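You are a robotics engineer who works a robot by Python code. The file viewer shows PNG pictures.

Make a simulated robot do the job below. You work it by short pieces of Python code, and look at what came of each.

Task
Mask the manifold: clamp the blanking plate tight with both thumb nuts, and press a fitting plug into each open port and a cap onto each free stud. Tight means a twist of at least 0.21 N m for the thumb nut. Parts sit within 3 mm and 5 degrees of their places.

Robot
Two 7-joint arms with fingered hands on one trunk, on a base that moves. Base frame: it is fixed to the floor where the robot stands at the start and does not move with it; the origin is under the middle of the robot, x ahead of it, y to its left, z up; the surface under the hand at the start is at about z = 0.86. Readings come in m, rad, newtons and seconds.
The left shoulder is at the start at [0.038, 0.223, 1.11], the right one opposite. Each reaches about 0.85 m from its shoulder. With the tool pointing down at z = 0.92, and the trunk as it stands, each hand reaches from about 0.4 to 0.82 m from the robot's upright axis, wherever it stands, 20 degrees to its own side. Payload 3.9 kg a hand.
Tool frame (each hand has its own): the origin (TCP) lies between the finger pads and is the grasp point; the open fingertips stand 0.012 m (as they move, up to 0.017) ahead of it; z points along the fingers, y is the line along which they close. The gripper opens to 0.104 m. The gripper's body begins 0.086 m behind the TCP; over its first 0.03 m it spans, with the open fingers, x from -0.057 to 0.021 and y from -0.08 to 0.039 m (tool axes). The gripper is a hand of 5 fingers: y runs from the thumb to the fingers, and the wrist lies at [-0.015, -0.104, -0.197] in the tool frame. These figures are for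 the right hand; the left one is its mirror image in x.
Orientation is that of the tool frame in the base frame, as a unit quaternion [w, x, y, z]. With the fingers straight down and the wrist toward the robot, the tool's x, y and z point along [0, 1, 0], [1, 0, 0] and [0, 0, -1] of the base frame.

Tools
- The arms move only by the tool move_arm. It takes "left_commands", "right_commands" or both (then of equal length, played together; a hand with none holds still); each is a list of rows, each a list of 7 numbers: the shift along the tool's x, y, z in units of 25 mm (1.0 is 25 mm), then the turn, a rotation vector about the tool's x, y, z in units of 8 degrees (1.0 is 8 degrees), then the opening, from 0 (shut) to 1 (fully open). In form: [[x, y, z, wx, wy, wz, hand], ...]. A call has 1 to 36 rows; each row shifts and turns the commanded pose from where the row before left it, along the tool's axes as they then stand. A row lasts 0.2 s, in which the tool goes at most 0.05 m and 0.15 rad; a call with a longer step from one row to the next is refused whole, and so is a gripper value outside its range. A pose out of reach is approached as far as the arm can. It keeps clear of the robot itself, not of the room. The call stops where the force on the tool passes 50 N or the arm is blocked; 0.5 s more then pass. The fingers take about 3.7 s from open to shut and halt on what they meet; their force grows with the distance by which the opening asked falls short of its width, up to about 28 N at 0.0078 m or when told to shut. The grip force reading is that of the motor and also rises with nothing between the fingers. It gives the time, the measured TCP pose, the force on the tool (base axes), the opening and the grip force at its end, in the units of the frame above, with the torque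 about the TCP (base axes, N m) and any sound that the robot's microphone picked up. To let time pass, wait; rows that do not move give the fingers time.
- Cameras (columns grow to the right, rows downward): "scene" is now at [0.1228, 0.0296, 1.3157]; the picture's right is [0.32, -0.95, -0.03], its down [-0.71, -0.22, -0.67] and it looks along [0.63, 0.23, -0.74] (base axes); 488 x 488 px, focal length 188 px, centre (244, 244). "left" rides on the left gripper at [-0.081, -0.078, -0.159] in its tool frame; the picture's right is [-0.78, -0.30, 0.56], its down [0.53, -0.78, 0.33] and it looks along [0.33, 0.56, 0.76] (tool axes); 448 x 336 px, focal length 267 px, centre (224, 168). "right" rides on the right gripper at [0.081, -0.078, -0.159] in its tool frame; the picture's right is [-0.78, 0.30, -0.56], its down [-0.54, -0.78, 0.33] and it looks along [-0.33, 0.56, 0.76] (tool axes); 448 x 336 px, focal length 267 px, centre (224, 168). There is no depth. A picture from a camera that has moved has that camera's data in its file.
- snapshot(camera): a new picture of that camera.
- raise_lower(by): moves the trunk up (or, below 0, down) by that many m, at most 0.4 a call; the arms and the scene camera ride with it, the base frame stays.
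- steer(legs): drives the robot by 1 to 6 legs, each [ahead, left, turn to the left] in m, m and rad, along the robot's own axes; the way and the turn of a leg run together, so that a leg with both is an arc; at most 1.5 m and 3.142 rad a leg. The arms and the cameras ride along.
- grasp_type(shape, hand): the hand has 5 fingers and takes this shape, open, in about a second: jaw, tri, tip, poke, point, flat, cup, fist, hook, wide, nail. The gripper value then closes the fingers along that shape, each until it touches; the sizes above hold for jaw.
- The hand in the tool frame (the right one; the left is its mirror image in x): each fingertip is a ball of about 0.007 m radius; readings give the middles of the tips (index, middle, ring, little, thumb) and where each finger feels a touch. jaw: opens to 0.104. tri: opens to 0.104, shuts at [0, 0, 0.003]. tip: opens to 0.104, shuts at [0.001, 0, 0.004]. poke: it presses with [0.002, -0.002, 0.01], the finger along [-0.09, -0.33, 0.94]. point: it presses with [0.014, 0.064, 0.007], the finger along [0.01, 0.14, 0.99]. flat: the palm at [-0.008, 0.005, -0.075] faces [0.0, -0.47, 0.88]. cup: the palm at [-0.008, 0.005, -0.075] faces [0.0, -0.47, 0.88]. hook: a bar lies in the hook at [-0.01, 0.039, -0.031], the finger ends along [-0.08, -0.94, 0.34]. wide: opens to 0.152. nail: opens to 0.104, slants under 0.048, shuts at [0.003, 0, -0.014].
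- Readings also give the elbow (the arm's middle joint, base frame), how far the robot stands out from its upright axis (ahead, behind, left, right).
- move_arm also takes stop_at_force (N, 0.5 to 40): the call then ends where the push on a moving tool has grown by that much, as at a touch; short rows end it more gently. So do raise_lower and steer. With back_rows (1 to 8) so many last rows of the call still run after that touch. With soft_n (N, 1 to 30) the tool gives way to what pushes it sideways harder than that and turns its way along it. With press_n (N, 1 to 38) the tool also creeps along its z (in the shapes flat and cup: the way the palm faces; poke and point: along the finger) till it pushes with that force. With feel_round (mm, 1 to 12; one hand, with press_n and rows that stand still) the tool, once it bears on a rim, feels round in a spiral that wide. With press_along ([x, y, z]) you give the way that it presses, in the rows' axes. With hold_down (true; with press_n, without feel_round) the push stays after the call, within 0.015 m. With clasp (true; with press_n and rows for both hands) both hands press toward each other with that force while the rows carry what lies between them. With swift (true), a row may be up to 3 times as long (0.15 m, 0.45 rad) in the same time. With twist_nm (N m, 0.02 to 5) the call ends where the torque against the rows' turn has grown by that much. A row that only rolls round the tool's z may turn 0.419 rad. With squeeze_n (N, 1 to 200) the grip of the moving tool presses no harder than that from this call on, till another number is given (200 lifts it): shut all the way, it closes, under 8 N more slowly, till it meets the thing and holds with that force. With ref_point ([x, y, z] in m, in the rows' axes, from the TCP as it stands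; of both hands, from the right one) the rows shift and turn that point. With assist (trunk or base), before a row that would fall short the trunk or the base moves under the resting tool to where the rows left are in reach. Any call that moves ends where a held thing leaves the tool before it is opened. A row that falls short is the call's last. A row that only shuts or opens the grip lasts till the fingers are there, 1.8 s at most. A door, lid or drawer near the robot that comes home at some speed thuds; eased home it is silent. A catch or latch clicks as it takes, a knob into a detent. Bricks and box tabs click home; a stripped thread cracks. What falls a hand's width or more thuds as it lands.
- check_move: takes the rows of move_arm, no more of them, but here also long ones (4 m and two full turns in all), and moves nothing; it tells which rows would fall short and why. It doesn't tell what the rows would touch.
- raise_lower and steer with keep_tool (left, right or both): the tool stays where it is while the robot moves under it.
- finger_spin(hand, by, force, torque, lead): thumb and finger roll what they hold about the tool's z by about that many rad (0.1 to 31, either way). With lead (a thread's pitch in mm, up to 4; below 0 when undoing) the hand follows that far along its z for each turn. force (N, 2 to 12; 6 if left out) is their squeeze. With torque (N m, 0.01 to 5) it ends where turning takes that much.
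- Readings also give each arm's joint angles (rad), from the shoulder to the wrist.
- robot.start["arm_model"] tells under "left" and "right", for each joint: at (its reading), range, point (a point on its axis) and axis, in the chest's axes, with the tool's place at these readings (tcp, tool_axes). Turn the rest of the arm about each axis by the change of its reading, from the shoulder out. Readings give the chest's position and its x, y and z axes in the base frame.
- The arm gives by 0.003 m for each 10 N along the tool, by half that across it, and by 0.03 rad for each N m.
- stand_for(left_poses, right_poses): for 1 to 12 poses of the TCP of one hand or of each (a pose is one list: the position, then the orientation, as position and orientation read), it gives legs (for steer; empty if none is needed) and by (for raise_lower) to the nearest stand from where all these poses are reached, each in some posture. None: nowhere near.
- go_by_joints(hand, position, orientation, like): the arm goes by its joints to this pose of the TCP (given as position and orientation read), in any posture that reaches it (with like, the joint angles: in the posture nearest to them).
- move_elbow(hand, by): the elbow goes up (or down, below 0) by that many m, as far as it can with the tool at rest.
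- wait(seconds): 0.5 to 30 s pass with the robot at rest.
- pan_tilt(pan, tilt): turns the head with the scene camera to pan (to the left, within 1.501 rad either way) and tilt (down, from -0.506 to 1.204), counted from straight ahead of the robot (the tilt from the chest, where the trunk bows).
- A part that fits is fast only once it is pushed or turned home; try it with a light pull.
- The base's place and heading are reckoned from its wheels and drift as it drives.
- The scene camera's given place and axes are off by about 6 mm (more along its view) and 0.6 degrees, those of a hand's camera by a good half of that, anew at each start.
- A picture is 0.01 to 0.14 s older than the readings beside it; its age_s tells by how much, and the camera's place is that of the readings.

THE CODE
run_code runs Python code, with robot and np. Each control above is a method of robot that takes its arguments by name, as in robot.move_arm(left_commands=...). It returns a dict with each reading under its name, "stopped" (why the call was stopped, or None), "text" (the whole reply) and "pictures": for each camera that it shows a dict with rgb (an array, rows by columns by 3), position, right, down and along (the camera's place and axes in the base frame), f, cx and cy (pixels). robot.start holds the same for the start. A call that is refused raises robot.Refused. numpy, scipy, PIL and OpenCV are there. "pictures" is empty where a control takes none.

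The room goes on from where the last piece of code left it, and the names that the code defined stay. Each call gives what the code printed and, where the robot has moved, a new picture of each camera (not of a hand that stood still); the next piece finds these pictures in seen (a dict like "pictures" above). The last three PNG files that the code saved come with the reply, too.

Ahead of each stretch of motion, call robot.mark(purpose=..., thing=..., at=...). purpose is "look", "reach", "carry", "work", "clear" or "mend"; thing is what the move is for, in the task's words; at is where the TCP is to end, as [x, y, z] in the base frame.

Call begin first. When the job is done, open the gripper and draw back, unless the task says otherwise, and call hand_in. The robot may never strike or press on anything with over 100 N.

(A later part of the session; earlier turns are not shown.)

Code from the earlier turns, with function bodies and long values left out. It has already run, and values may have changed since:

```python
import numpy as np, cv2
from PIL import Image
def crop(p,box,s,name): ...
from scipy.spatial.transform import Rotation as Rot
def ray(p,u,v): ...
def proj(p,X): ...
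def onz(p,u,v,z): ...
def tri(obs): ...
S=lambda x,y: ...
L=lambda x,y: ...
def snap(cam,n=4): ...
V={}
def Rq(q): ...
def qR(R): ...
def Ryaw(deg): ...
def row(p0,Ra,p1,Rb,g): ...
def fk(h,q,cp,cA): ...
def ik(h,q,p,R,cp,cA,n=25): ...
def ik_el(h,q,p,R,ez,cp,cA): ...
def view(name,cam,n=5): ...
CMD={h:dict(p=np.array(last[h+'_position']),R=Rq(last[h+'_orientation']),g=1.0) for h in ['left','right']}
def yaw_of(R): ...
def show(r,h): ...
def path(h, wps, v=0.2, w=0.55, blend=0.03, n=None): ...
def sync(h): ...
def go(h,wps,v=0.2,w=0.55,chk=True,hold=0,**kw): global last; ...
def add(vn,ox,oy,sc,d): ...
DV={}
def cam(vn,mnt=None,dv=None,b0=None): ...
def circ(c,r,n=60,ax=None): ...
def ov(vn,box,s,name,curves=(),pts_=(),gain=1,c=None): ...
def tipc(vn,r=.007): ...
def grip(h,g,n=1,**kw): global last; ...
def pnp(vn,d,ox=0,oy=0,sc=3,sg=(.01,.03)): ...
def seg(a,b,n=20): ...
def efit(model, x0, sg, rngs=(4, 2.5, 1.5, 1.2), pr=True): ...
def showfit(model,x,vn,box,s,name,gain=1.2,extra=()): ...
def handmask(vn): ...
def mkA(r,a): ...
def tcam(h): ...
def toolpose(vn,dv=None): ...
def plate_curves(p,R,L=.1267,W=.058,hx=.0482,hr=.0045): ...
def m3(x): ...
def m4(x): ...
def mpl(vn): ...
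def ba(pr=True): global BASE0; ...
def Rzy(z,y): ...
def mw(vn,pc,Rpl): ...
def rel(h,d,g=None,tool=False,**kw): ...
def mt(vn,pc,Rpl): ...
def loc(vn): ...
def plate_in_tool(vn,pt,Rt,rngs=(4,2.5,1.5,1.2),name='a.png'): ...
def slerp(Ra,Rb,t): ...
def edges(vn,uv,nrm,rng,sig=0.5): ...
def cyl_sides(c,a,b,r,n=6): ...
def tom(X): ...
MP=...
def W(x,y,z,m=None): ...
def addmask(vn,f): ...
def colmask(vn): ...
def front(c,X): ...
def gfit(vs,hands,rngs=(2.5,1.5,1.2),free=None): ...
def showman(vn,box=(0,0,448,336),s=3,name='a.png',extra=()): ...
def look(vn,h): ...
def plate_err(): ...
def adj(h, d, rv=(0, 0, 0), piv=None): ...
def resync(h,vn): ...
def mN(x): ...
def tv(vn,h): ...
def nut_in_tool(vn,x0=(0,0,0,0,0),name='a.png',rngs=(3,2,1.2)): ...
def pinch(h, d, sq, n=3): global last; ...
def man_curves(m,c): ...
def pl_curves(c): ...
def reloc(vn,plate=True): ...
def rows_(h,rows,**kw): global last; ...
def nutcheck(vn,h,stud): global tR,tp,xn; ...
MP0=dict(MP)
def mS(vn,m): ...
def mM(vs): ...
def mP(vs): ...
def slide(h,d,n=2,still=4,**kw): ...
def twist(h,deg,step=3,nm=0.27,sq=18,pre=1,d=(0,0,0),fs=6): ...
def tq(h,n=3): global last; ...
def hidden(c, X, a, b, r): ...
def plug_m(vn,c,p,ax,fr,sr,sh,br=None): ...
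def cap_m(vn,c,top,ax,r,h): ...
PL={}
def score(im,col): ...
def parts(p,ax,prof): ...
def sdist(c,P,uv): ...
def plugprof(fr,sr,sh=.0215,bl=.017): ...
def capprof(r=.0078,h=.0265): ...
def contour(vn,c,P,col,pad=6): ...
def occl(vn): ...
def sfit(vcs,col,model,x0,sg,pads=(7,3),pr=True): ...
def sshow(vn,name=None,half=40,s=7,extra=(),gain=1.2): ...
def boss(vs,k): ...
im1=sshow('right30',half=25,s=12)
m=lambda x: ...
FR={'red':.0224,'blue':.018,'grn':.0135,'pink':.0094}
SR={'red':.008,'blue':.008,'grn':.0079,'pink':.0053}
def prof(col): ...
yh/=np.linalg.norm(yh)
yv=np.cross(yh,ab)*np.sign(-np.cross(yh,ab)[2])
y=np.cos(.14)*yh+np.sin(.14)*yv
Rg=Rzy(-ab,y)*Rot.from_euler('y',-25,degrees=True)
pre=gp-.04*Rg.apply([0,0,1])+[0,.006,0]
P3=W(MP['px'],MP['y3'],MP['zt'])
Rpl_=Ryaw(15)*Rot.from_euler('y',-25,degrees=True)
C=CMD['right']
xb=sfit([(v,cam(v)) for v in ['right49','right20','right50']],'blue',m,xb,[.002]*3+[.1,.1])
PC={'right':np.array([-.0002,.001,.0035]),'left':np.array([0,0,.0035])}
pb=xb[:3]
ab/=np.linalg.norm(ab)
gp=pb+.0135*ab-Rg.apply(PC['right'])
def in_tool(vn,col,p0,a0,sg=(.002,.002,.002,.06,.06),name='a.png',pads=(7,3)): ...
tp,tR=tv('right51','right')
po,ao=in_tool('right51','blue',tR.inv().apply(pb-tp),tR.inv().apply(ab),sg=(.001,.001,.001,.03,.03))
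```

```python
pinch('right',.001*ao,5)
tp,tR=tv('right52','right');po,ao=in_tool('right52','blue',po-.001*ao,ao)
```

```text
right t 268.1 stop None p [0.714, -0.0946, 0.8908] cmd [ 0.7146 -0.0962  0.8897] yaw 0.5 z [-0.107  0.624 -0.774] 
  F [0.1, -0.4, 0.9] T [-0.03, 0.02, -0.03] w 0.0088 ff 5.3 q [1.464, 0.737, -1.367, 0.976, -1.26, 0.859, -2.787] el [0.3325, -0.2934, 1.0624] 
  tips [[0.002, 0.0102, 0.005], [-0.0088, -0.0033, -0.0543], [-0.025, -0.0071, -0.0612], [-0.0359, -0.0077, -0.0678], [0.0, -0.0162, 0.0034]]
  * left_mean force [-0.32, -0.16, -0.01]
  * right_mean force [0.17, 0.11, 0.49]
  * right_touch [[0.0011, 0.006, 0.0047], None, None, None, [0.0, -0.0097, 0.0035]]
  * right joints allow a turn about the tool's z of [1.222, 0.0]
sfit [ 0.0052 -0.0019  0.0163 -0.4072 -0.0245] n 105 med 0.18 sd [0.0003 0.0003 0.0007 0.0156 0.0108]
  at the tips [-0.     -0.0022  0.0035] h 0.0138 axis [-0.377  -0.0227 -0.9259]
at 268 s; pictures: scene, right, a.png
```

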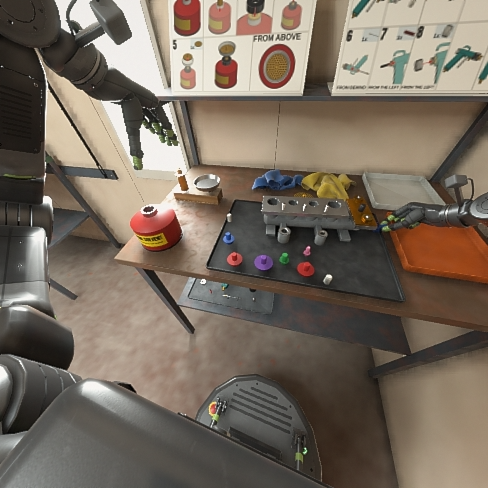

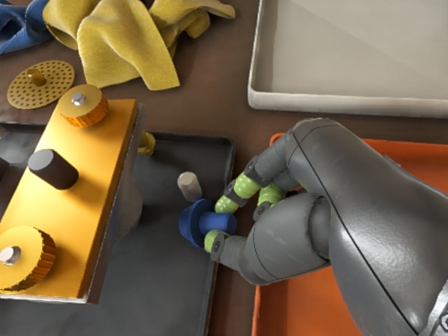

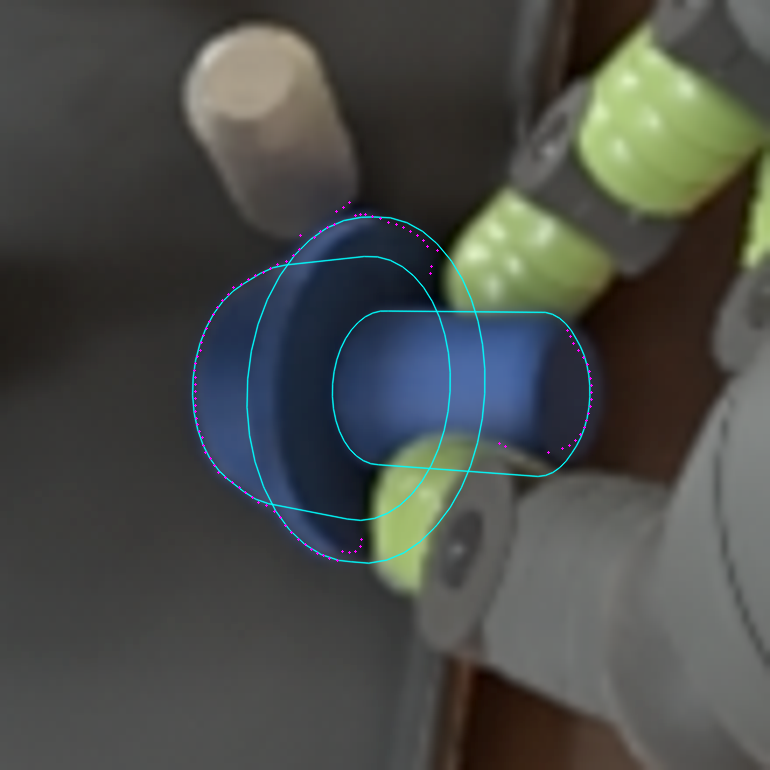

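```python
robot.mark(purpose="carry",thing="blue plug",at=list(P3+[0,0,.02]))
rel('right',[0,-.002,.03],v=0.05)
tp,tR=tv('right53','right');po,ao=in_tool('right53','blue',po,[-.44,0,-.9])
```

```text
right t 269.6 stop None p [0.7127, -0.0959, 0.9202] cmd [ 0.7146 -0.0982  0.9197] yaw 0.3 z [-0.102  0.623 -0.775] 
  F [0.5, -0.4, -1.2] T [-0.01, -0.02, 0.0] w 0.0088 ff 5.5 q [1.515, 0.75, -1.363, 0.997, -1.272, 0.904, -2.751] el [0.3318, -0.2977, 1.0755] 
  tips [[0.0007, 0.0108, 0.0046], [-0.0085, -0.0016, -0.0576], [-0.0245, -0.0058, -0.0646], [-0.0369, -0.0054, -0.0693], [0.0, -0.0162, 0.0034]]
  * right_touch [[0.0009, 0.0056, 0.0061], None, None, None, [-0.0009, -0.0098, 0.0042]]
  * right joints allow a turn about the tool's z of [1.222, -0.175]
sfit [ 0.0044 -0.0019  0.0172 -0.4879 -0.0343] n 103 med 0.15 sd [0.0003 0.0003 0.0007 0.0257 0.0112]
  at the tips [-0.0023 -0.0023  0.0035] h 0.0152 axis [-0.4383 -0.0308 -0.8983]
at 270 s; pictures: scene, right, a.png
```

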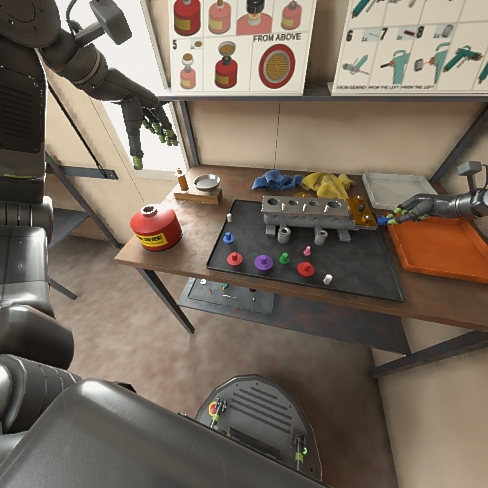

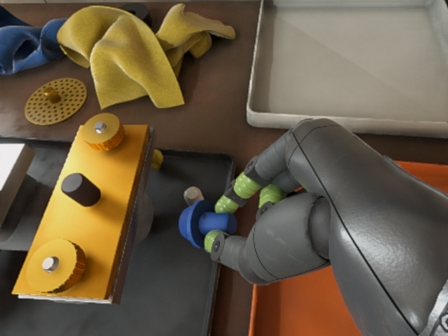

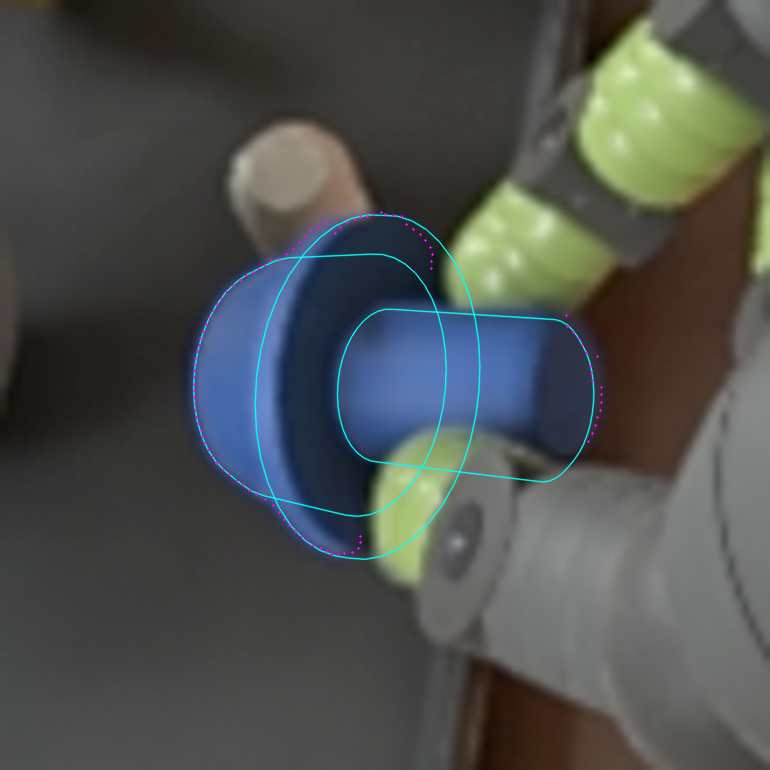

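```python
Rp=Ryaw(14)*Rot.from_euler('y',-29,degrees=True);Rc=CMD['right']['R']
tg=P3+[0,0,.0166+.012]-Rp.apply([.006,-.0015,.015]);print(tg)
go('right',[([.71,-.095,.99],slerp(Rc,Rp,.25),0),([.70,-.03,1.03],slerp(Rc,Rp,.5),0),(tg+[0,-.01,.025],Rp,0),(tg,Rp,0)],v=0.13,w=0.5,hold=1)
view('right54','right');reloc('right54',False);tp,tR=toolpose('right54');po,ao=in_tool('right54','blue',[.006,-.0015,.015],[-.5,0,-.87],sg=(.0015,.0015,.0015,.1,.05))
showman('right54',name='b.png');print(tp+tR.apply(po)-P3,tR.apply(ao))
```

```text
[0.6664 0.1394 1.0021]
right t 273.9 stop None p [0.6637, 0.1399, 1.0052] cmd [0.6664 0.1394 1.0021] yaw 14.0 z [ 0.117 -0.467 -0.876] 
  F [0.5, -0.5, -0.2] T [0.0, -0.04, 0.0] w 0.0095 ff 5.0 q [1.977, 0.002, -1.833, 1.091, -1.974, 1.396, -2.37] el [0.3824, -0.066, 1.2016] 
  tips [[0.0007, 0.0108, 0.0046], [-0.0085, -0.0016, -0.0576], [-0.0249, -0.005, -0.0643], [-0.0369, -0.0054, -0.0693], [0.0001, -0.0165, 0.0022]]
  * right_touch [[0.0005, 0.0067, 0.005], None, None, None, [-0.0009, -0.0099, 0.0029]]
  * right joints allow a turn about the tool's z of [0.873, -0.524]
fit [ 0.      0.     -0.0002 -0.0003 -0.001   0.0015] n 165 med 0.39 sd [0.0002 0.0002 0.0001 0.0007 0.0008 0.0006]
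sfit [ 0.005  -0.0024  0.0149 -0.453   0.0499] n 108 med 0.17 sd [0.0003 0.0003 0.0007 0.0213 0.0133]
  at the tips [-0.0002 -0.0019  0.0035] h 0.0125 axis [-0.4122  0.0454 -0.91  ]
[-0.0027 -0.0009  0.0305] [0.0247 0.0841 0.9961]
at 274 s; pictures: scene, right, a.png, b.png
```

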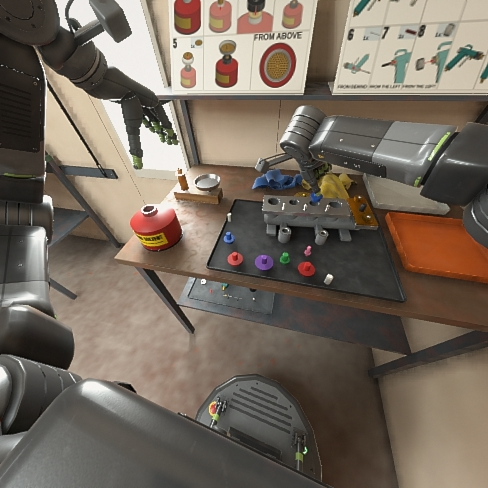

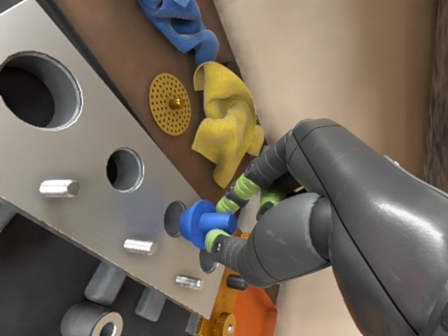

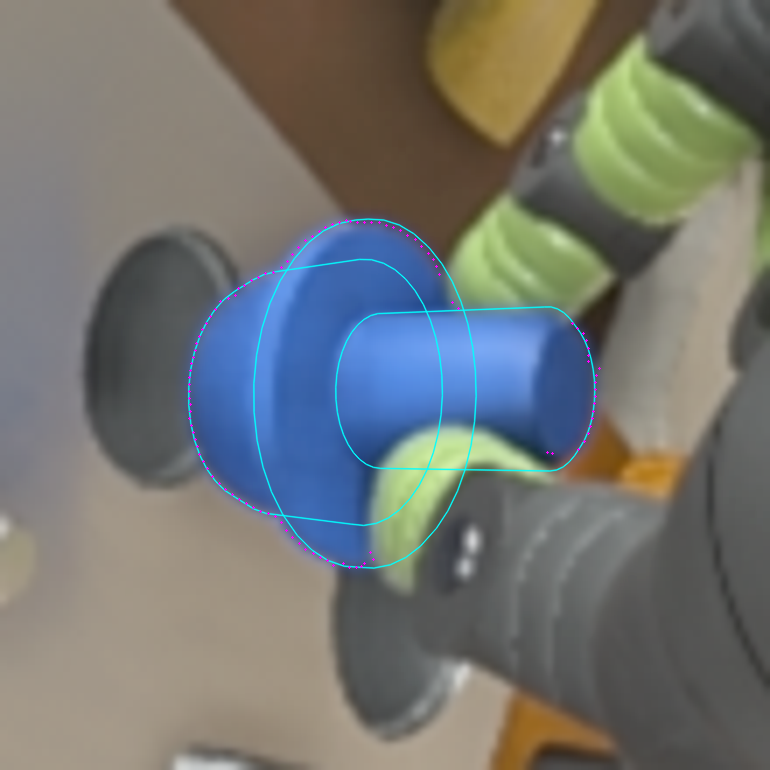

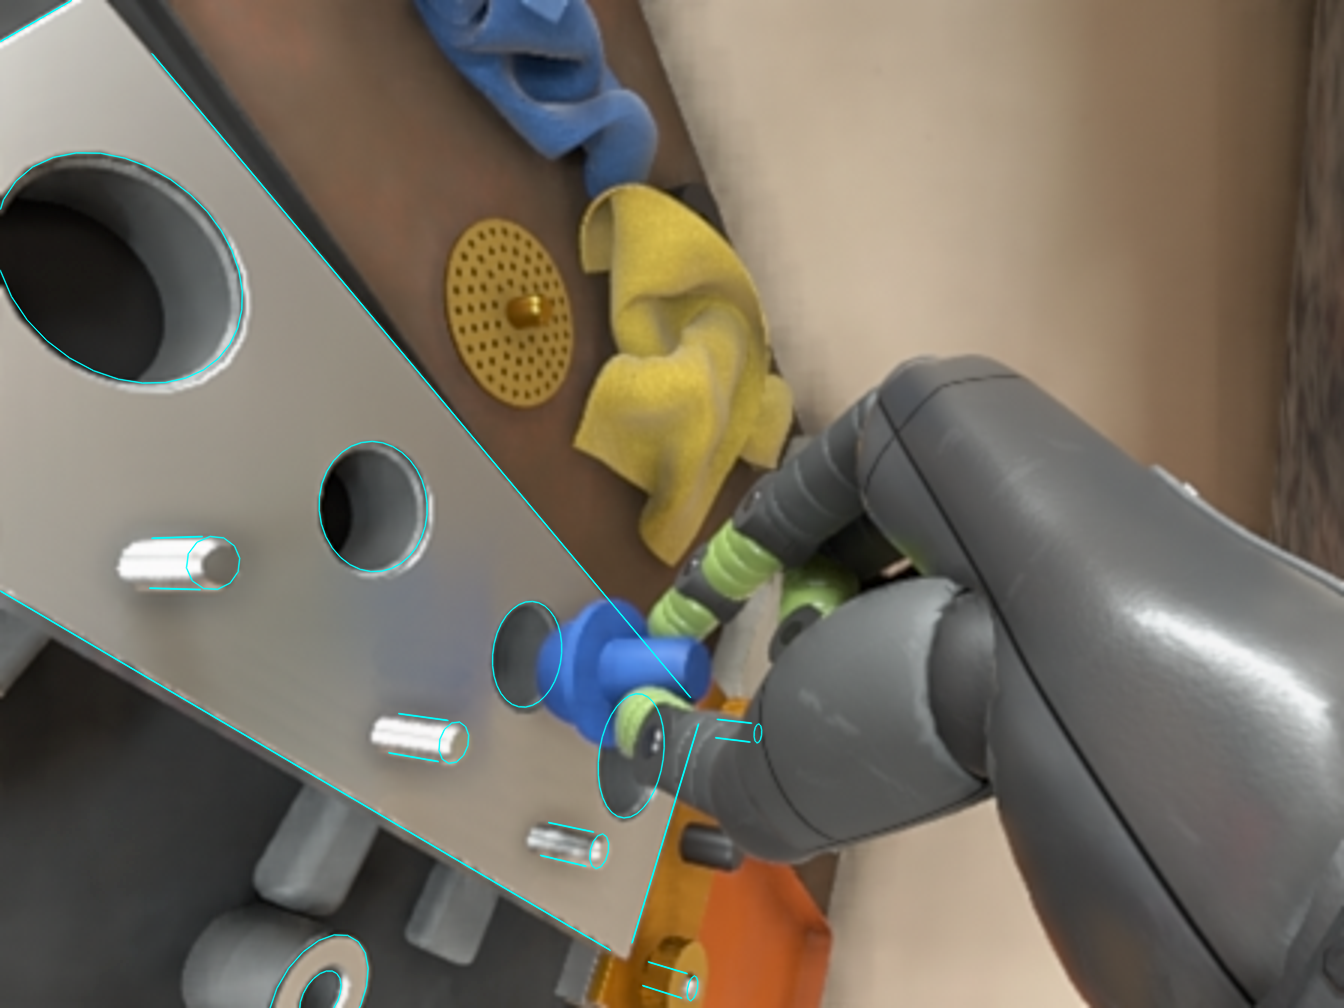

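```python
po,ao=in_tool('right54','blue',[.0062,-.002,.0145],[-.515,0.03,-.857],sg=(.0015,.0015,.0015,.004,.05))
print(tp+tR.apply(po)-P3,tR.apply(ao),'tip',tp+tR.apply(po-.0166*ao)-P3)
view('scene54','scene');DV['scene54']=efit(mS('scene54',MP),np.zeros(6),[.001]*3+[.003]*3,rngs=(2,1.2,1))
def in_world(vs,col,p0,a0,sg=(.002,.002,.002,.06,.06)):
    x=sfit([(v,cam(v)) for v in vs],col,lambda x:parts(x[:3],[x[3],x[4],1],prof(col)),[*p0,a0[0],a0[1]],sg);return x[:3],np.array([x[3],x[4],1])/np.linalg.norm([x[3],x[4],1])
pw,aw=in_world(['right54','scene54'],'blue',tp+tR.apply(po),tR.apply(ao));print(pw-P3,aw,'tip',pw-.0166*aw-P3);sshow('scene54','b.png',half=20,s=16);
```

```text
sfit [ 0.0041 -0.0018  0.0168 -0.5998  0.0716] n 107 med 0.26 sd [0.0002 0.0002 0.0005 0.004  0.0107]
  at the tips [-0.0039 -0.0009  0.0035] h 0.0155 axis [-0.5134  0.0613 -0.856 ]
[-0.0017 -0.0024  0.0293] [ 0.0678 -0.0234  0.9974] tip [-0.0028 -0.002   0.0128]
fit [ 0.0003 -0.0007  0.0009  0.0007 -0.0008 -0.0004] n 277 med 0.25 sd [0.0008 0.0008 0.0007 0.0014 0.0014 0.0012]
sfit [0.6634 0.1355 0.9874 0.0552 0.0619] n 142 med 0.25 sd [0.0003 0.0003 0.0003 0.0113 0.0135]
[-0.0021 -0.0015  0.0299] [0.055  0.0617 0.9966] tip [-0.003  -0.0025  0.0133]
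at 274 s; pictures: a.png, b.png
```

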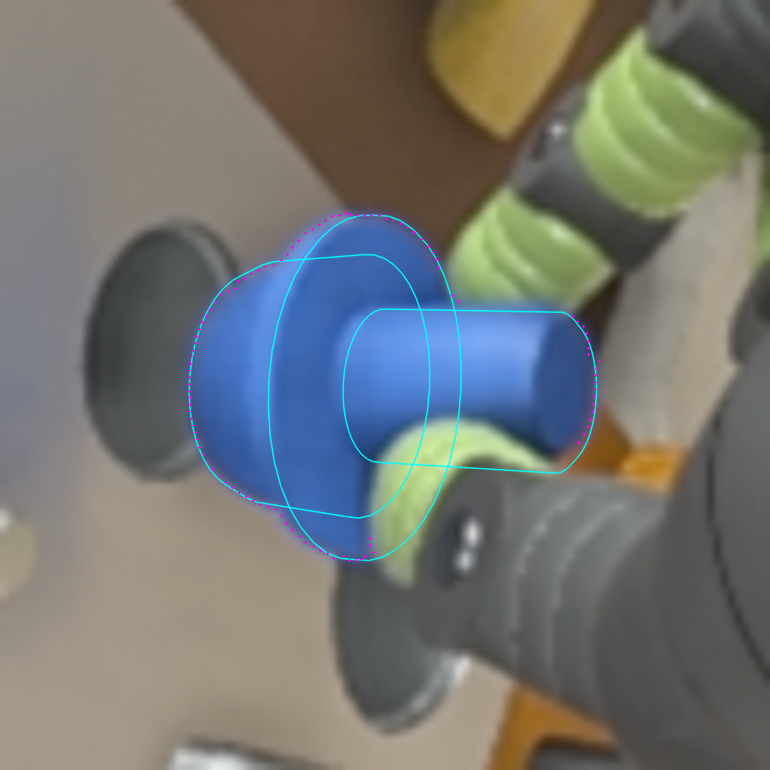

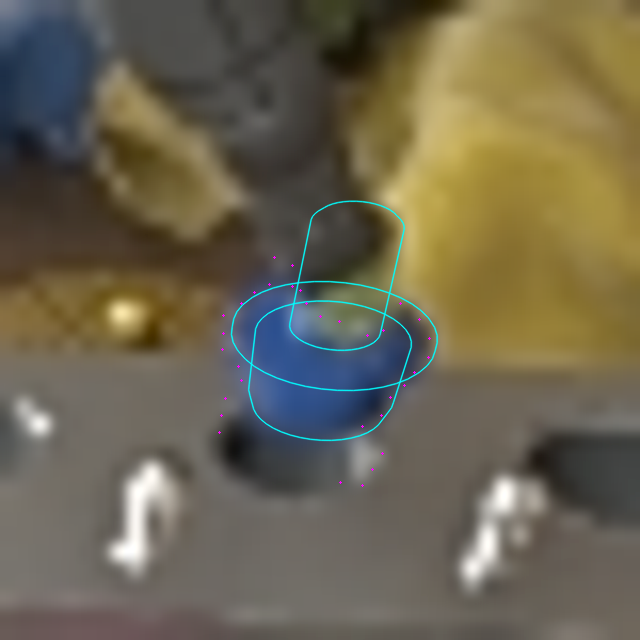

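```python
p,R=adj('right',np.array([.0028,.0021,-.007]),(0,-2.5,0),pw-.0166*aw)
go('right',[(p,R,0),(p-[0,0,.021],R,0)],v=0.016,w=0.15,stop_at_force=3.0,hold=2)
def plugcheck(vn,h,col,P,sg=(.0015,.0015,.0015,.05,.05),plate=False):
    global tp,tR,po,ao
    view(vn,h);reloc(vn,plate);tp,tR=toolpose(vn);po,ao=in_tool(vn,col,po,ao,sg=sg);L=.027 if col=='cap' else .0166
    print('  top',tp+tR.apply(po)-P,'axis',tR.apply(ao),'tip',tp+tR.apply(po-L*ao)-P,'tcp',tp);return tp+tR.apply(po-L*ao)-P
plugcheck('right55','right','blue',P3);
```

```text
right t 276.7 stop stopped in row 12 (right hand): the force on the tool changed by as much as was asked; the commanded pose now lies on the row's line, as far along as the tool got p [0.6677, 0.1406, 0.9786] cmd [0.6679 0.1415 0.9742] yaw 13.8 z [ 0.15  -0.465 -0.873] 
  F [-1.6, -2.1, 0.5] T [0.01, 0.01, 0.04] w 0.0072 ff 5.3 q [1.946, 0.005, -1.871, 1.133, -2.037, 1.361, -2.285] el [0.3857, -0.0663, 1.1931] 
  tips [[0.0013, 0.0104, 0.0044], [-0.0085, -0.0016, -0.0576], [-0.0249, -0.005, -0.0643], [-0.0369, -0.0054, -0.0693], [-0.001, -0.0175, 0.0026]]
  * right_touch [[-0.0004, 0.0042, 0.0048], None, None, None, [-0.0013, -0.0113, 0.0036]]
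  * right joints allow a turn about the tool's z of [1.047, -0.524]
  * heard snap
  * stopped in row 12 (right hand) the force on the tool changed by as much as was asked; the commanded pose now lies on the row's line, as far along as the tool got
fit [-0.0009 -0.0003 -0.0006 -0.0001 -0.0004  0.0022] n 134 med 0.41 sd [0.0001 0.0001 0.0001 0.0007 0.0008 0.0006]
sfit [ 0.004  -0.0031  0.0166 -0.5889  0.0691] n 76 med 0.35 sd [0.0004 0.0004 0.0007 0.0288 0.0096]
  at the tips [-0.0037 -0.0022  0.0035] h 0.0153 axis [-0.5065  0.0594 -0.8602]
  top [ 0.0002 -0.0013  0.0035] axis [ 0.0236 -0.0175  0.9996] tip [-0.0002 -0.001  -0.0131] tcp [0.6669 0.1408 0.9775]
at 277 s; pictures: scene, right, a.png
```

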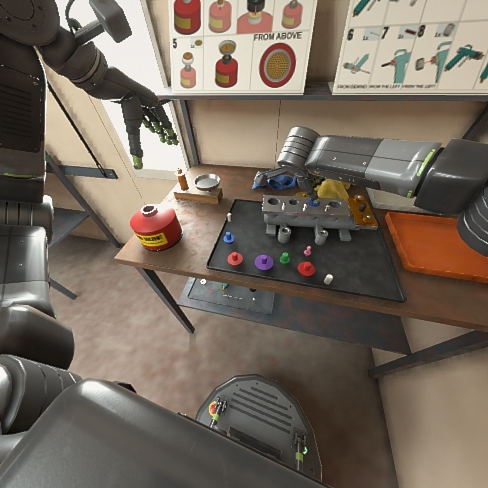

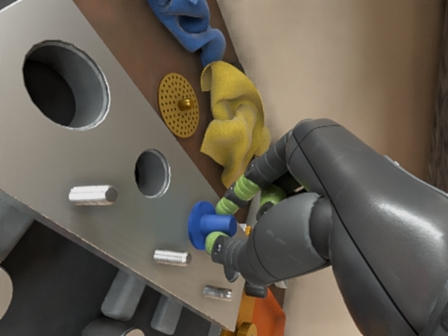

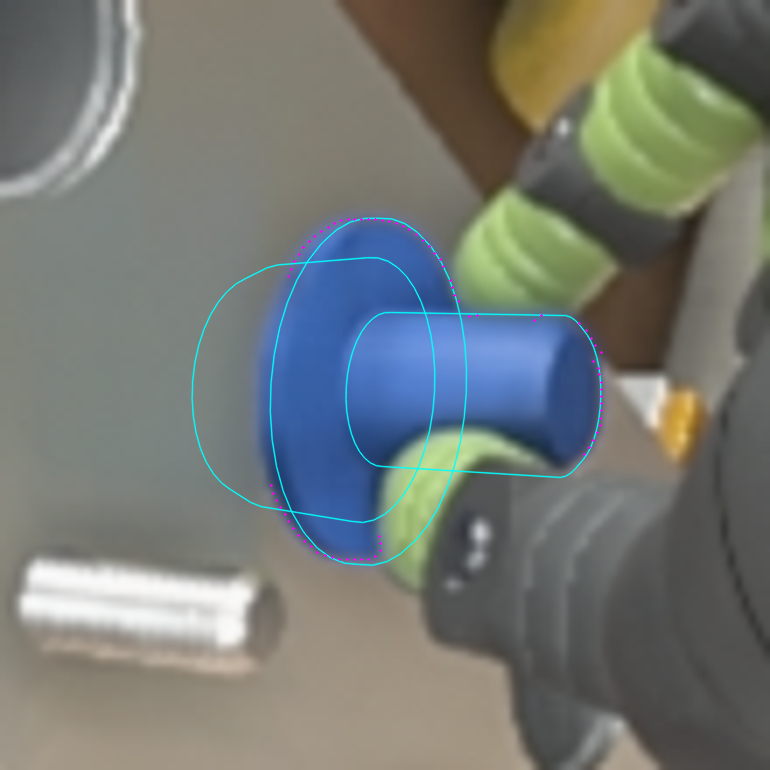

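```python
robot.mark(purpose="work",thing="blue plug",at=list(P3+[0,0,.018]))
def down(h): return list(CMD[h]['R'].inv().apply([0,0,-1]))
slide('right',[-.0007,-.0008,0],still=5,press_n=9,press_along=down('right'),squeeze_n=7)
plugcheck('right56','right','blue',P3);
```

```text
right t 278.4 stop None p [0.6676, 0.1413, 0.9751] cmd [0.6677 0.1406 0.9786] yaw 13.9 z [ 0.155 -0.468 -0.87 ] 
  F [0.3, -1.0, 9.4] T [-0.01, 0.0, 0.0] w 0.009 ff 6.2 q [1.941, 0.007, -1.874, 1.14, -2.046, 1.358, -2.276] el [0.3865, -0.0713, 1.187] 
  tips [[0.0013, 0.0104, 0.004], [-0.0078, -0.0019, -0.0584], [-0.0252, -0.0044, -0.0653], [-0.0367, -0.0049, -0.0698], [-0.0017, -0.0156, 0.0032]]
  * left_mean force [0.18, 0.08, -0.05]
  * right_mean force [-0.8, -1.54, 8.23]
  * right_touch [[0.0001, 0.0045, 0.0055], None, None, None, [-0.0012, -0.0101, 0.0042]]
  * right joints allow a turn about the tool's z of [1.047, -0.524]
fit [-0.0007  0.0003  0.0001 -0.0011  0.0001  0.0019] n 133 med 0.38 sd [0.0001 0.0001 0.0001 0.0007 0.0008 0.0006]
sfit [ 0.003  -0.0027  0.0145 -0.571   0.0837] n 69 med 0.32 sd [0.0004 0.0004 0.0007 0.0311 0.0139]
  at the tips [-0.0033 -0.0018  0.0035] h 0.0127 axis [-0.4945  0.0725 -0.8661]
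  top [ 0.     -0.0012  0.0035] axis [ 0.029  -0.0025  0.9996] tip [-0.0005 -0.0012 -0.0131] tcp [0.6664 0.1407 0.9752]
at 278 s; pictures: scene, a.png
```

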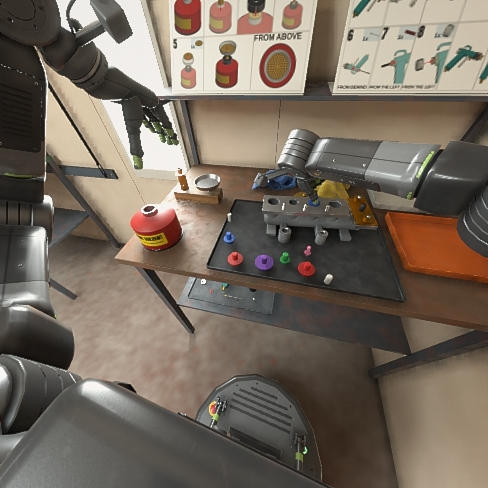

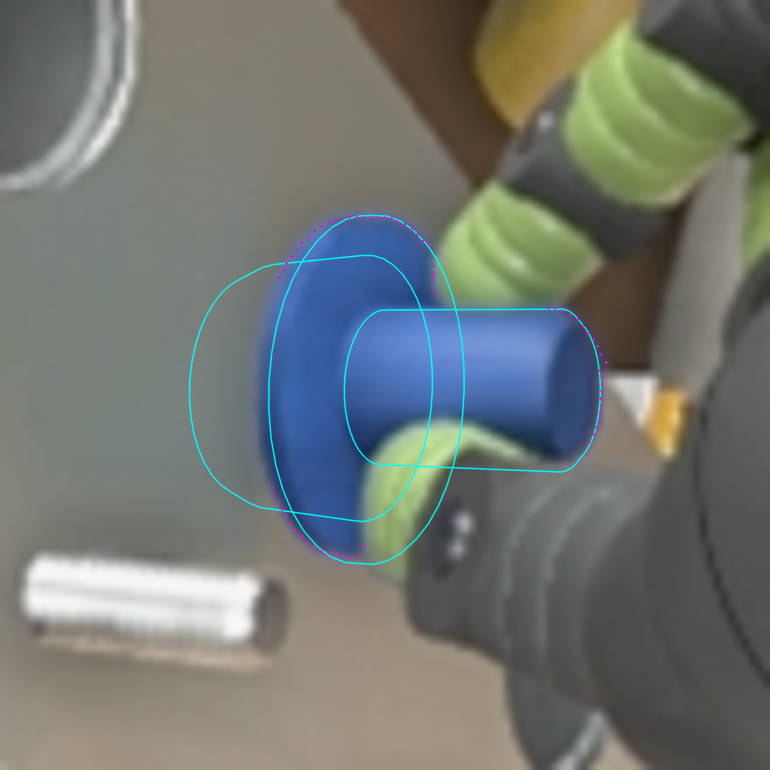

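```python
def up(h): return list(CMD[h]['R'].inv().apply([0,0,1]))
rows_('right',[[0]*7]*6,press_n=1.3,press_along=up('right'))
plugcheck('right57','right','blue',P3);
```

```text
right t 279.9 stop None p [0.6658, 0.1414, 0.9795] cmd [0.6676 0.1413 0.9751] yaw 14.1 z [ 0.154 -0.464 -0.872] 
  F [0.0, 1.1, -1.8] T [0.02, -0.02, -0.03] w 0.0093 ff 6.0 q [1.95, 0.01, -1.871, 1.145, -2.037, 1.363, -2.281] el [0.3863, -0.066, 1.191] 
  tips [[0.0013, 0.0104, 0.004], [-0.0078, -0.0019, -0.0584], [-0.0252, -0.0044, -0.0653], [-0.0367, -0.0049, -0.0698], [0.0026, -0.0149, 0.0036]]
  * left_mean force [0.27, 0.18, 0.09]
  * right_mean force [-0.55, -1.33, -0.96]
  * right_touch [[0.0002, 0.0056, 0.0058], None, None, None, [0.0008, -0.0101, 0.0036]]
  * right joints allow a turn about the tool's z of [1.047, -0.524]
fit [-0.0008  0.0003  0.0001 -0.0006  0.0003  0.0018] n 138 med 0.36 sd [0.0001 0.0001 0.0001 0.0007 0.0008 0.0006]
sfit [ 0.0055 -0.0033  0.0153 -0.4973  0.0851] n 66 med 0.26 sd [0.0003 0.0003 0.0006 0.023  0.0106]
  at the tips [-0.0004 -0.0023  0.0035] h 0.0132 axis [-0.444   0.076  -0.8928]
  top [-0.0016  0.0007  0.005 ] axis [0.0222 0.0525 0.9984] tip [-0.0019 -0.0002 -0.0116] tcp [0.6658 0.1409 0.9786]
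at 280 s; pictures: scene, right, a.png
```

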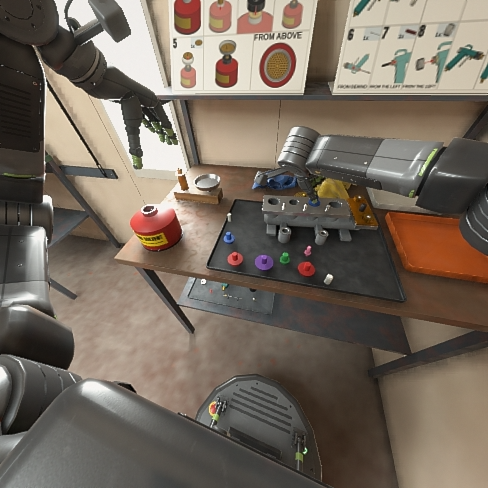

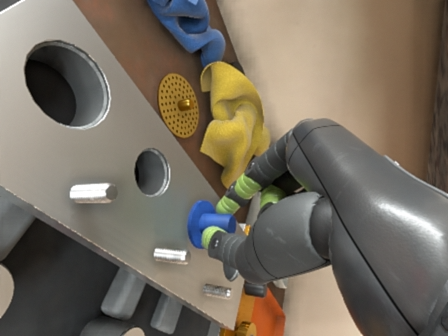

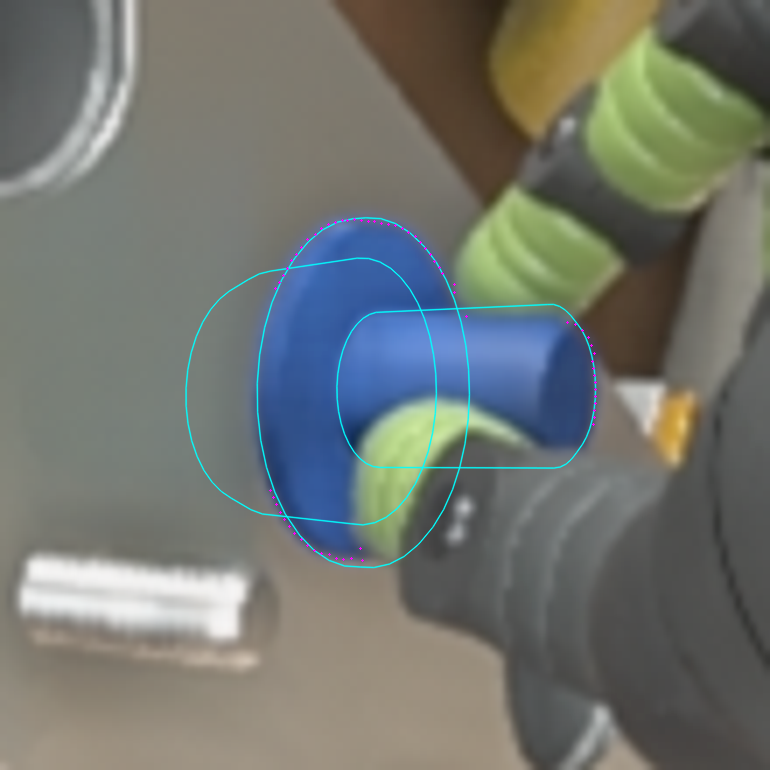

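```python
def release(h,thing,g=0.29):
    robot.mark(purpose="clear",thing=thing,at=list(CMD[h]['p']+[0,0,.04]));grip(h,g)
def objpos(k):
    return np.array([*PL[k][:2],.8912 if 'cap' in k else .8805])
resync('right','right57');release('right','blue plug')
o=objpos('red2');Rg=Ryaw(22);gp=o+[0,0,.013]-Rg.apply(PC['right'])
robot.mark(purpose="reach",thing="red plug",at=list(gp))
Rc=CMD['right']['R']
go('right',[(CMD['right']['p']+[0,.003,.035],None,None),([.60,.135,1.015],slerp(Rc,Rg,.45),None),(gp+[.01,0,.075],Rg,None),(gp+[0,0,.028],Rg,None)],v=0.15,hold=1)
def precheck(vn,h,col,o):
    global tp,tR,po,ao
    tp,tR=tv(vn,h);x=sfit([(vn,cam(vn))],col,lambda x:parts(x[:3],[0,0,1],prof(col)),o,[.003,.003,.0005]);sshow(vn,'a.png',half=55)
    po=tR.inv().apply(x-tp);ao=tR.inv().apply([0,0,1]);print('  obj',x,'tcp',tp,'in tool',po);return x
o=precheck('right58','right','red',o)
```

```text
right t 281.6 stop None p [0.6663, 0.1411, 0.9792] cmd [0.6658 0.1412 0.9791] yaw 14.1 z [ 0.154 -0.464 -0.872] 
  F [-0.6, 0.3, -0.8] T [-0.02, 0.0, 0.02] w 0.0279 ff 0.0 q [1.948, 0.009, -1.871, 1.14, -2.037, 1.363, -2.283] el [0.387, -0.068, 1.1913] 
  tips [[0.0006, 0.0233, 0.0049], [-0.0092, -0.0056, -0.0482], [-0.025, -0.0064, -0.0556], [-0.0361, -0.0079, -0.0615], [0.0005, -0.0227, 0.0031]]
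  * left_mean force [0.05, 0.05, 0.08]
  * right_mean force [-0.37, 0.24, -0.28]
  * right joints allow a turn about the tool's z of [1.047, -0.524]
right t 284.3 stop None p [0.4684, 0.1144, 0.9277] cmd [0.4689 0.1133 0.925 ] yaw 21.9 z [ 0.004 -0.005 -1.   ] 
  F [-0.6, 0.6, 0.2] T [-0.01, 0.03, 0.02] w 0.028 ff 0.0 q [1.868, 0.55, -1.724, 2.115, -2.089, 1.255, -1.785] el [0.3622, -0.241, 1.1596] 
  tips [[0.0006, 0.0233, 0.0049], [-0.0095, -0.0041, -0.0479], [-0.0246, -0.0062, -0.0544], [-0.0361, -0.0079, -0.0615], [0.0005, -0.0227, 0.0031]]
  * right joints allow a turn about the tool's z of [5.585, -0.698]
sfit [0.4704 0.1142 0.881 ] n 131 med 0.17 sd [0.0002 0.0001 0.0003]
  obj [0.4704 0.1142 0.881 ] tcp [0.4681 0.1139 0.9263] in tool [-0.0004  0.0021  0.0453]
at 284 s; pictures: scene, right, a.png
```

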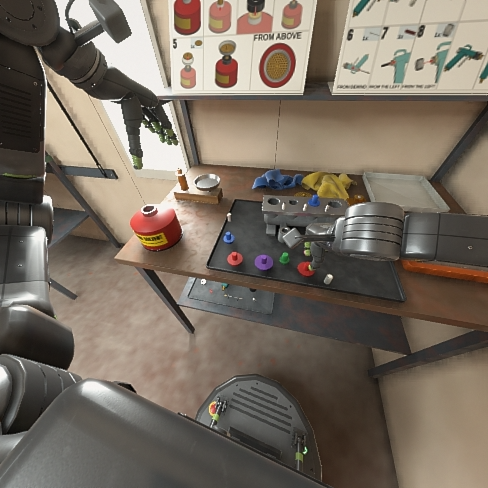

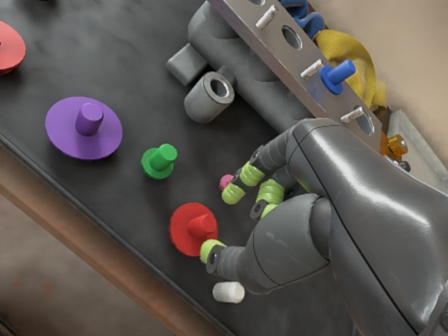

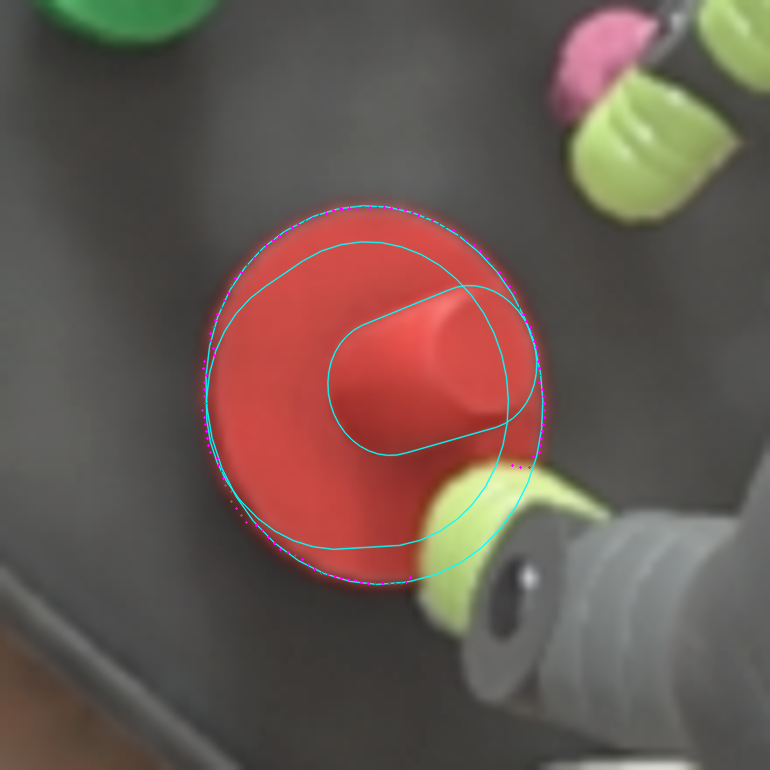

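```python
NV=[100]
def nv(h): NV[0]+=1;return h+str(NV[0])
def descend(h,col,zt=.0155,c=(0,0),v=0.05):
    global tp,tR,po,ao
    d=po-[c[0],c[1],zt];p=CMD[h]['p']+tR.apply(d)
    go(h,[(p+[0,0,.012],None,None),(p,None,None)],v=v,hold=1)
    vn=nv(h);tp,tR=tv(vn,h);po,ao=in_tool(vn,col,[c[0],c[1],zt],tR.inv().apply([0,0,1]),sg=(.002,.002,.0008,.005,.005))
    return po-[c[0],c[1],zt]
def grasp(h,col,d,sq=5):
    global tp,tR,po,ao
    d=np.array(d)*[1,1,1.];d[2]=d[2] if abs(d[2])>.001 else 0
    if np.linalg.norm(d*[1,.6,1])<.0007: d=np.zeros(3)
    assert np.linalg.norm(d)<.004,d
    pinch(h,d,sq);vn=nv(h);tp,tR=tv(vn,h);po,ao=in_tool(vn,col,po-d,ao,sg=(.002,.002,.0008,.04,.04))
d=descend('right','red');grasp('right','red',d)
```

```text
right t 285.8 stop None p [0.4708, 0.1135, 0.8954] cmd [0.4712 0.1136 0.8952] yaw 21.9 z [ 0.004 -0.005 -1.   ] 
  F [0.2, -0.1, -0.7] T [-0.01, 0.05, -0.01] w 0.028 ff 0.1 q [1.805, 0.543, -1.765, 2.108, -2.18, 1.229, -1.759] el [0.3652, -0.2376, 1.1426] 
  tips [[0.0006, 0.0233, 0.0049], [-0.0095, -0.0041, -0.0479], [-0.0246, -0.0062, -0.0544], [-0.0361, -0.0079, -0.0615], [0.0005, -0.0227, 0.0031]]
  * right joints allow a turn about the tool's z of [5.411, -0.698]
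sfit [ 0.      0.0004  0.0145 -0.0063  0.0035] n 128 med 0.16 sd [0.0002 0.0002 0.0004 0.004  0.0041]
  at the tips [-0.      0.0004  0.0035] h 0.0110 axis [-0.0063  0.0035 -1.    ]
right t 287.7 stop None p [0.4706, 0.1136, 0.8955] cmd [0.4715 0.1138 0.8962] yaw 21.9 z [ 0.004 -0.005 -1.   ] 
  F [-0.4, -0.1, 1.4] T [0.0, 0.0, 0.02] w 0.0116 ff 4.8 q [1.805, 0.543, -1.765, 2.107, -2.178, 1.23, -1.761] el [0.3652, -0.2376, 1.1426] 
  tips [[0.0006, 0.0114, 0.004], [-0.0092, -0.0032, -0.0544], [-0.0242, -0.006, -0.0617], [-0.0367, -0.0069, -0.0677], [-0.0006, -0.0149, 0.003]]
  * left_mean force [0.17, 0.14, -0.04]
  * right_mean force [0.14, 0.2, -0.25]
  * right_touch [[0.0006, 0.0066, 0.0041], None, None, None, [0.0014, -0.009, 0.0032]]
  * right joints allow a turn about the tool's z of [5.411, -0.698]
sfit [ 0.0012 -0.0012  0.0145  0.0022  0.0025] n 116 med 0.20 sd [0.0002 0.0002 0.0004 0.0091 0.0096]
  at the tips [ 0.0012 -0.0012  0.0035] h 0.0110 axis [ 0.0022  0.0025 -1.    ]
at 288 s; pictures: scene, right, a.png
```

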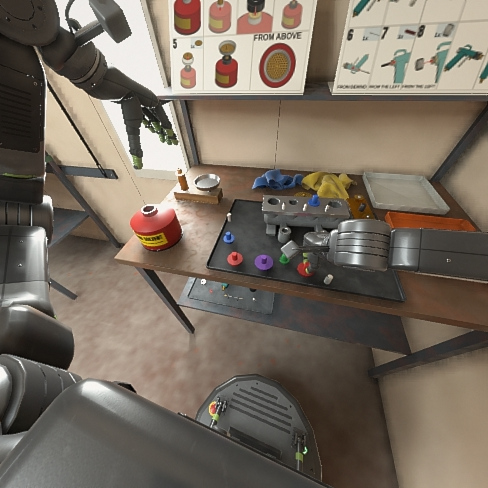

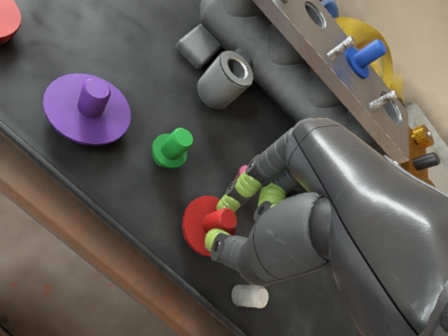

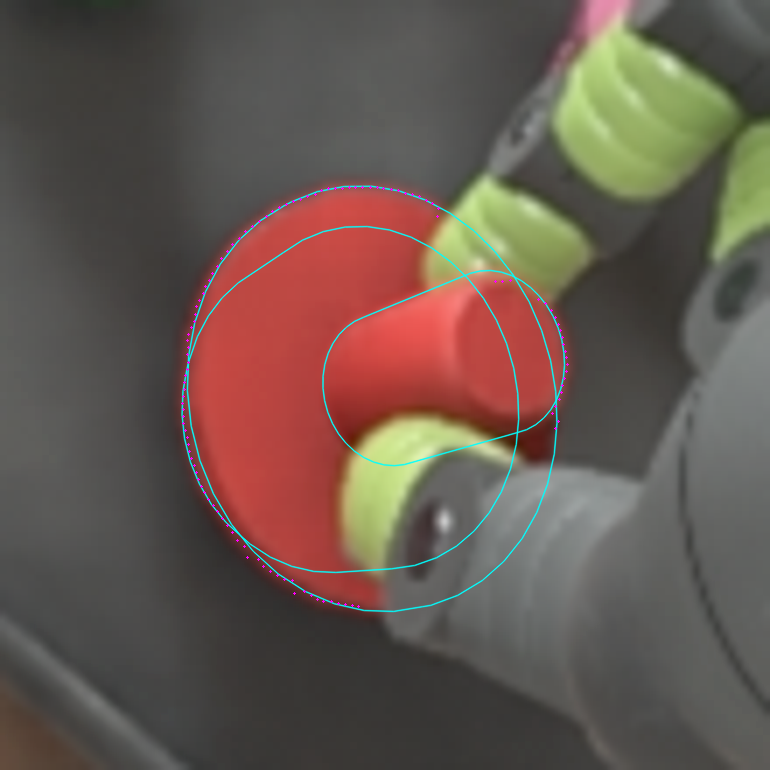

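```python
def port(i): return W(MP['px'],MP['y%d'%i],MP['zt'])
P4=port(4);Rp=Ryaw(10);tg=P4+[0,0,.0166+.008]-Rp.apply(po)
CMD['right']['p']=.5*(CMD['right']['p']+tp)
robot.mark(purpose="carry",thing="red plug",at=list(P4+[0,0,.018]))
go('right',[(CMD['right']['p']+[0,0,.05],None,0),([.53,.095,1.005],Ryaw(16),0),([.61,.07,1.028],Rp,0),(tg+[-.003,0,.022],Rp,0),(tg,Rp,0)],v=0.14,hold=1)
e=plugcheck(nv('right'),'right','red',P4)
```

```text
right t 290.7 stop None p [0.6824, 0.0754, 0.9979] cmd [0.6815 0.0755 0.9966] yaw 10.0 z [ 0.002 -0.001 -1.   ] 
  F [0.3, -0.5, -1.1] T [-0.02, 0.03, -0.01] w 0.0105 ff 4.7 q [1.888, 0.372, -1.651, 1.239, -1.836, 1.168, -2.323] el [0.3805, -0.1839, 1.1732] 
  tips [[0.0006, 0.0114, 0.004], [-0.0072, -0.0017, -0.0576], [-0.0248, -0.0044, -0.064], [-0.0371, -0.006, -0.0689], [-0.0007, -0.0162, 0.0027]]
  * right_touch [[0.0008, 0.0064, 0.0045], None, None, None, [0.0008, -0.01, 0.0032]]
  * right joints allow a turn about the tool's z of [1.396, -0.349]
fit [-0.0008 -0.0003  0.0002  0.0001 -0.0006  0.0005] n 105 med 0.32 sd [0.0002 0.0002 0.0002 0.0008 0.0009 0.0006]
sfit [ 0.0019 -0.0012  0.0159 -0.1376 -0.0385] n 117 med 0.39 sd [0.0002 0.0002 0.0005 0.0131 0.01  ]
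  at the tips [ 0.0002 -0.0017  0.0035] h 0.0125 axis [-0.1362 -0.0382 -0.9899]
  top [0.0006 0.0003 0.0252] axis [-0.0151 -0.1408  0.9899] tip [0.0009 0.0027 0.0087] tcp [0.6823 0.0751 0.9985]
at 291 s; pictures: scene, right, a.png
```

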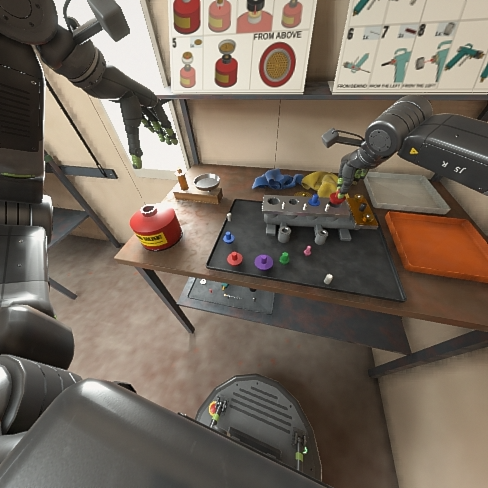

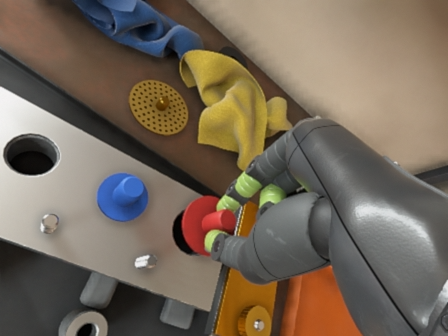

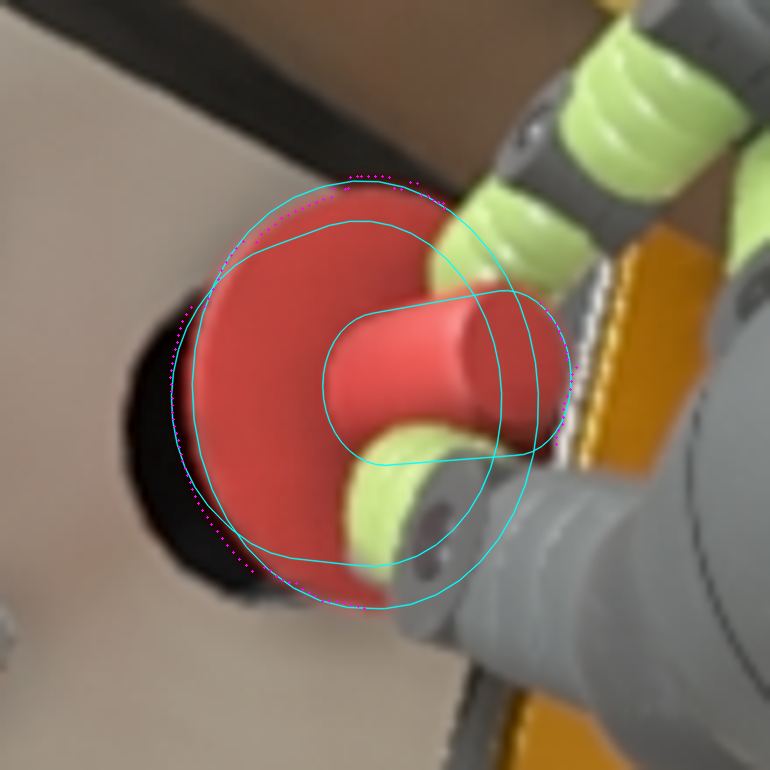

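```python
def cmp(v1,v2,name='b.png'):
    Image.fromarray(np.hstack([ov(v,(174,180,254,270),8,None,gain=1.3) for v in(v1,v2)])).save(name)
cmp('right102','right103')
po,ao=in_tool('right103','red',[.0012,-.0012,.0145],[0,0,-1],sg=(.001,.001,.0004,.004,.004));print(tp+tR.apply(po-.0166*ao)-P4)
```

```text
sfit [ 0.0016 -0.0017  0.0145 -0.001  -0.001 ] n 118 med 1.03 sd [0.0002 0.0002 0.0003 0.0038 0.0039]
  at the tips [ 0.0016 -0.0017  0.0035] h 0.0110 axis [-0.001 -0.001 -1.   ]
[ 0.0002 -0.      0.0099]
at 291 s; pictures: b.png, a.png
```

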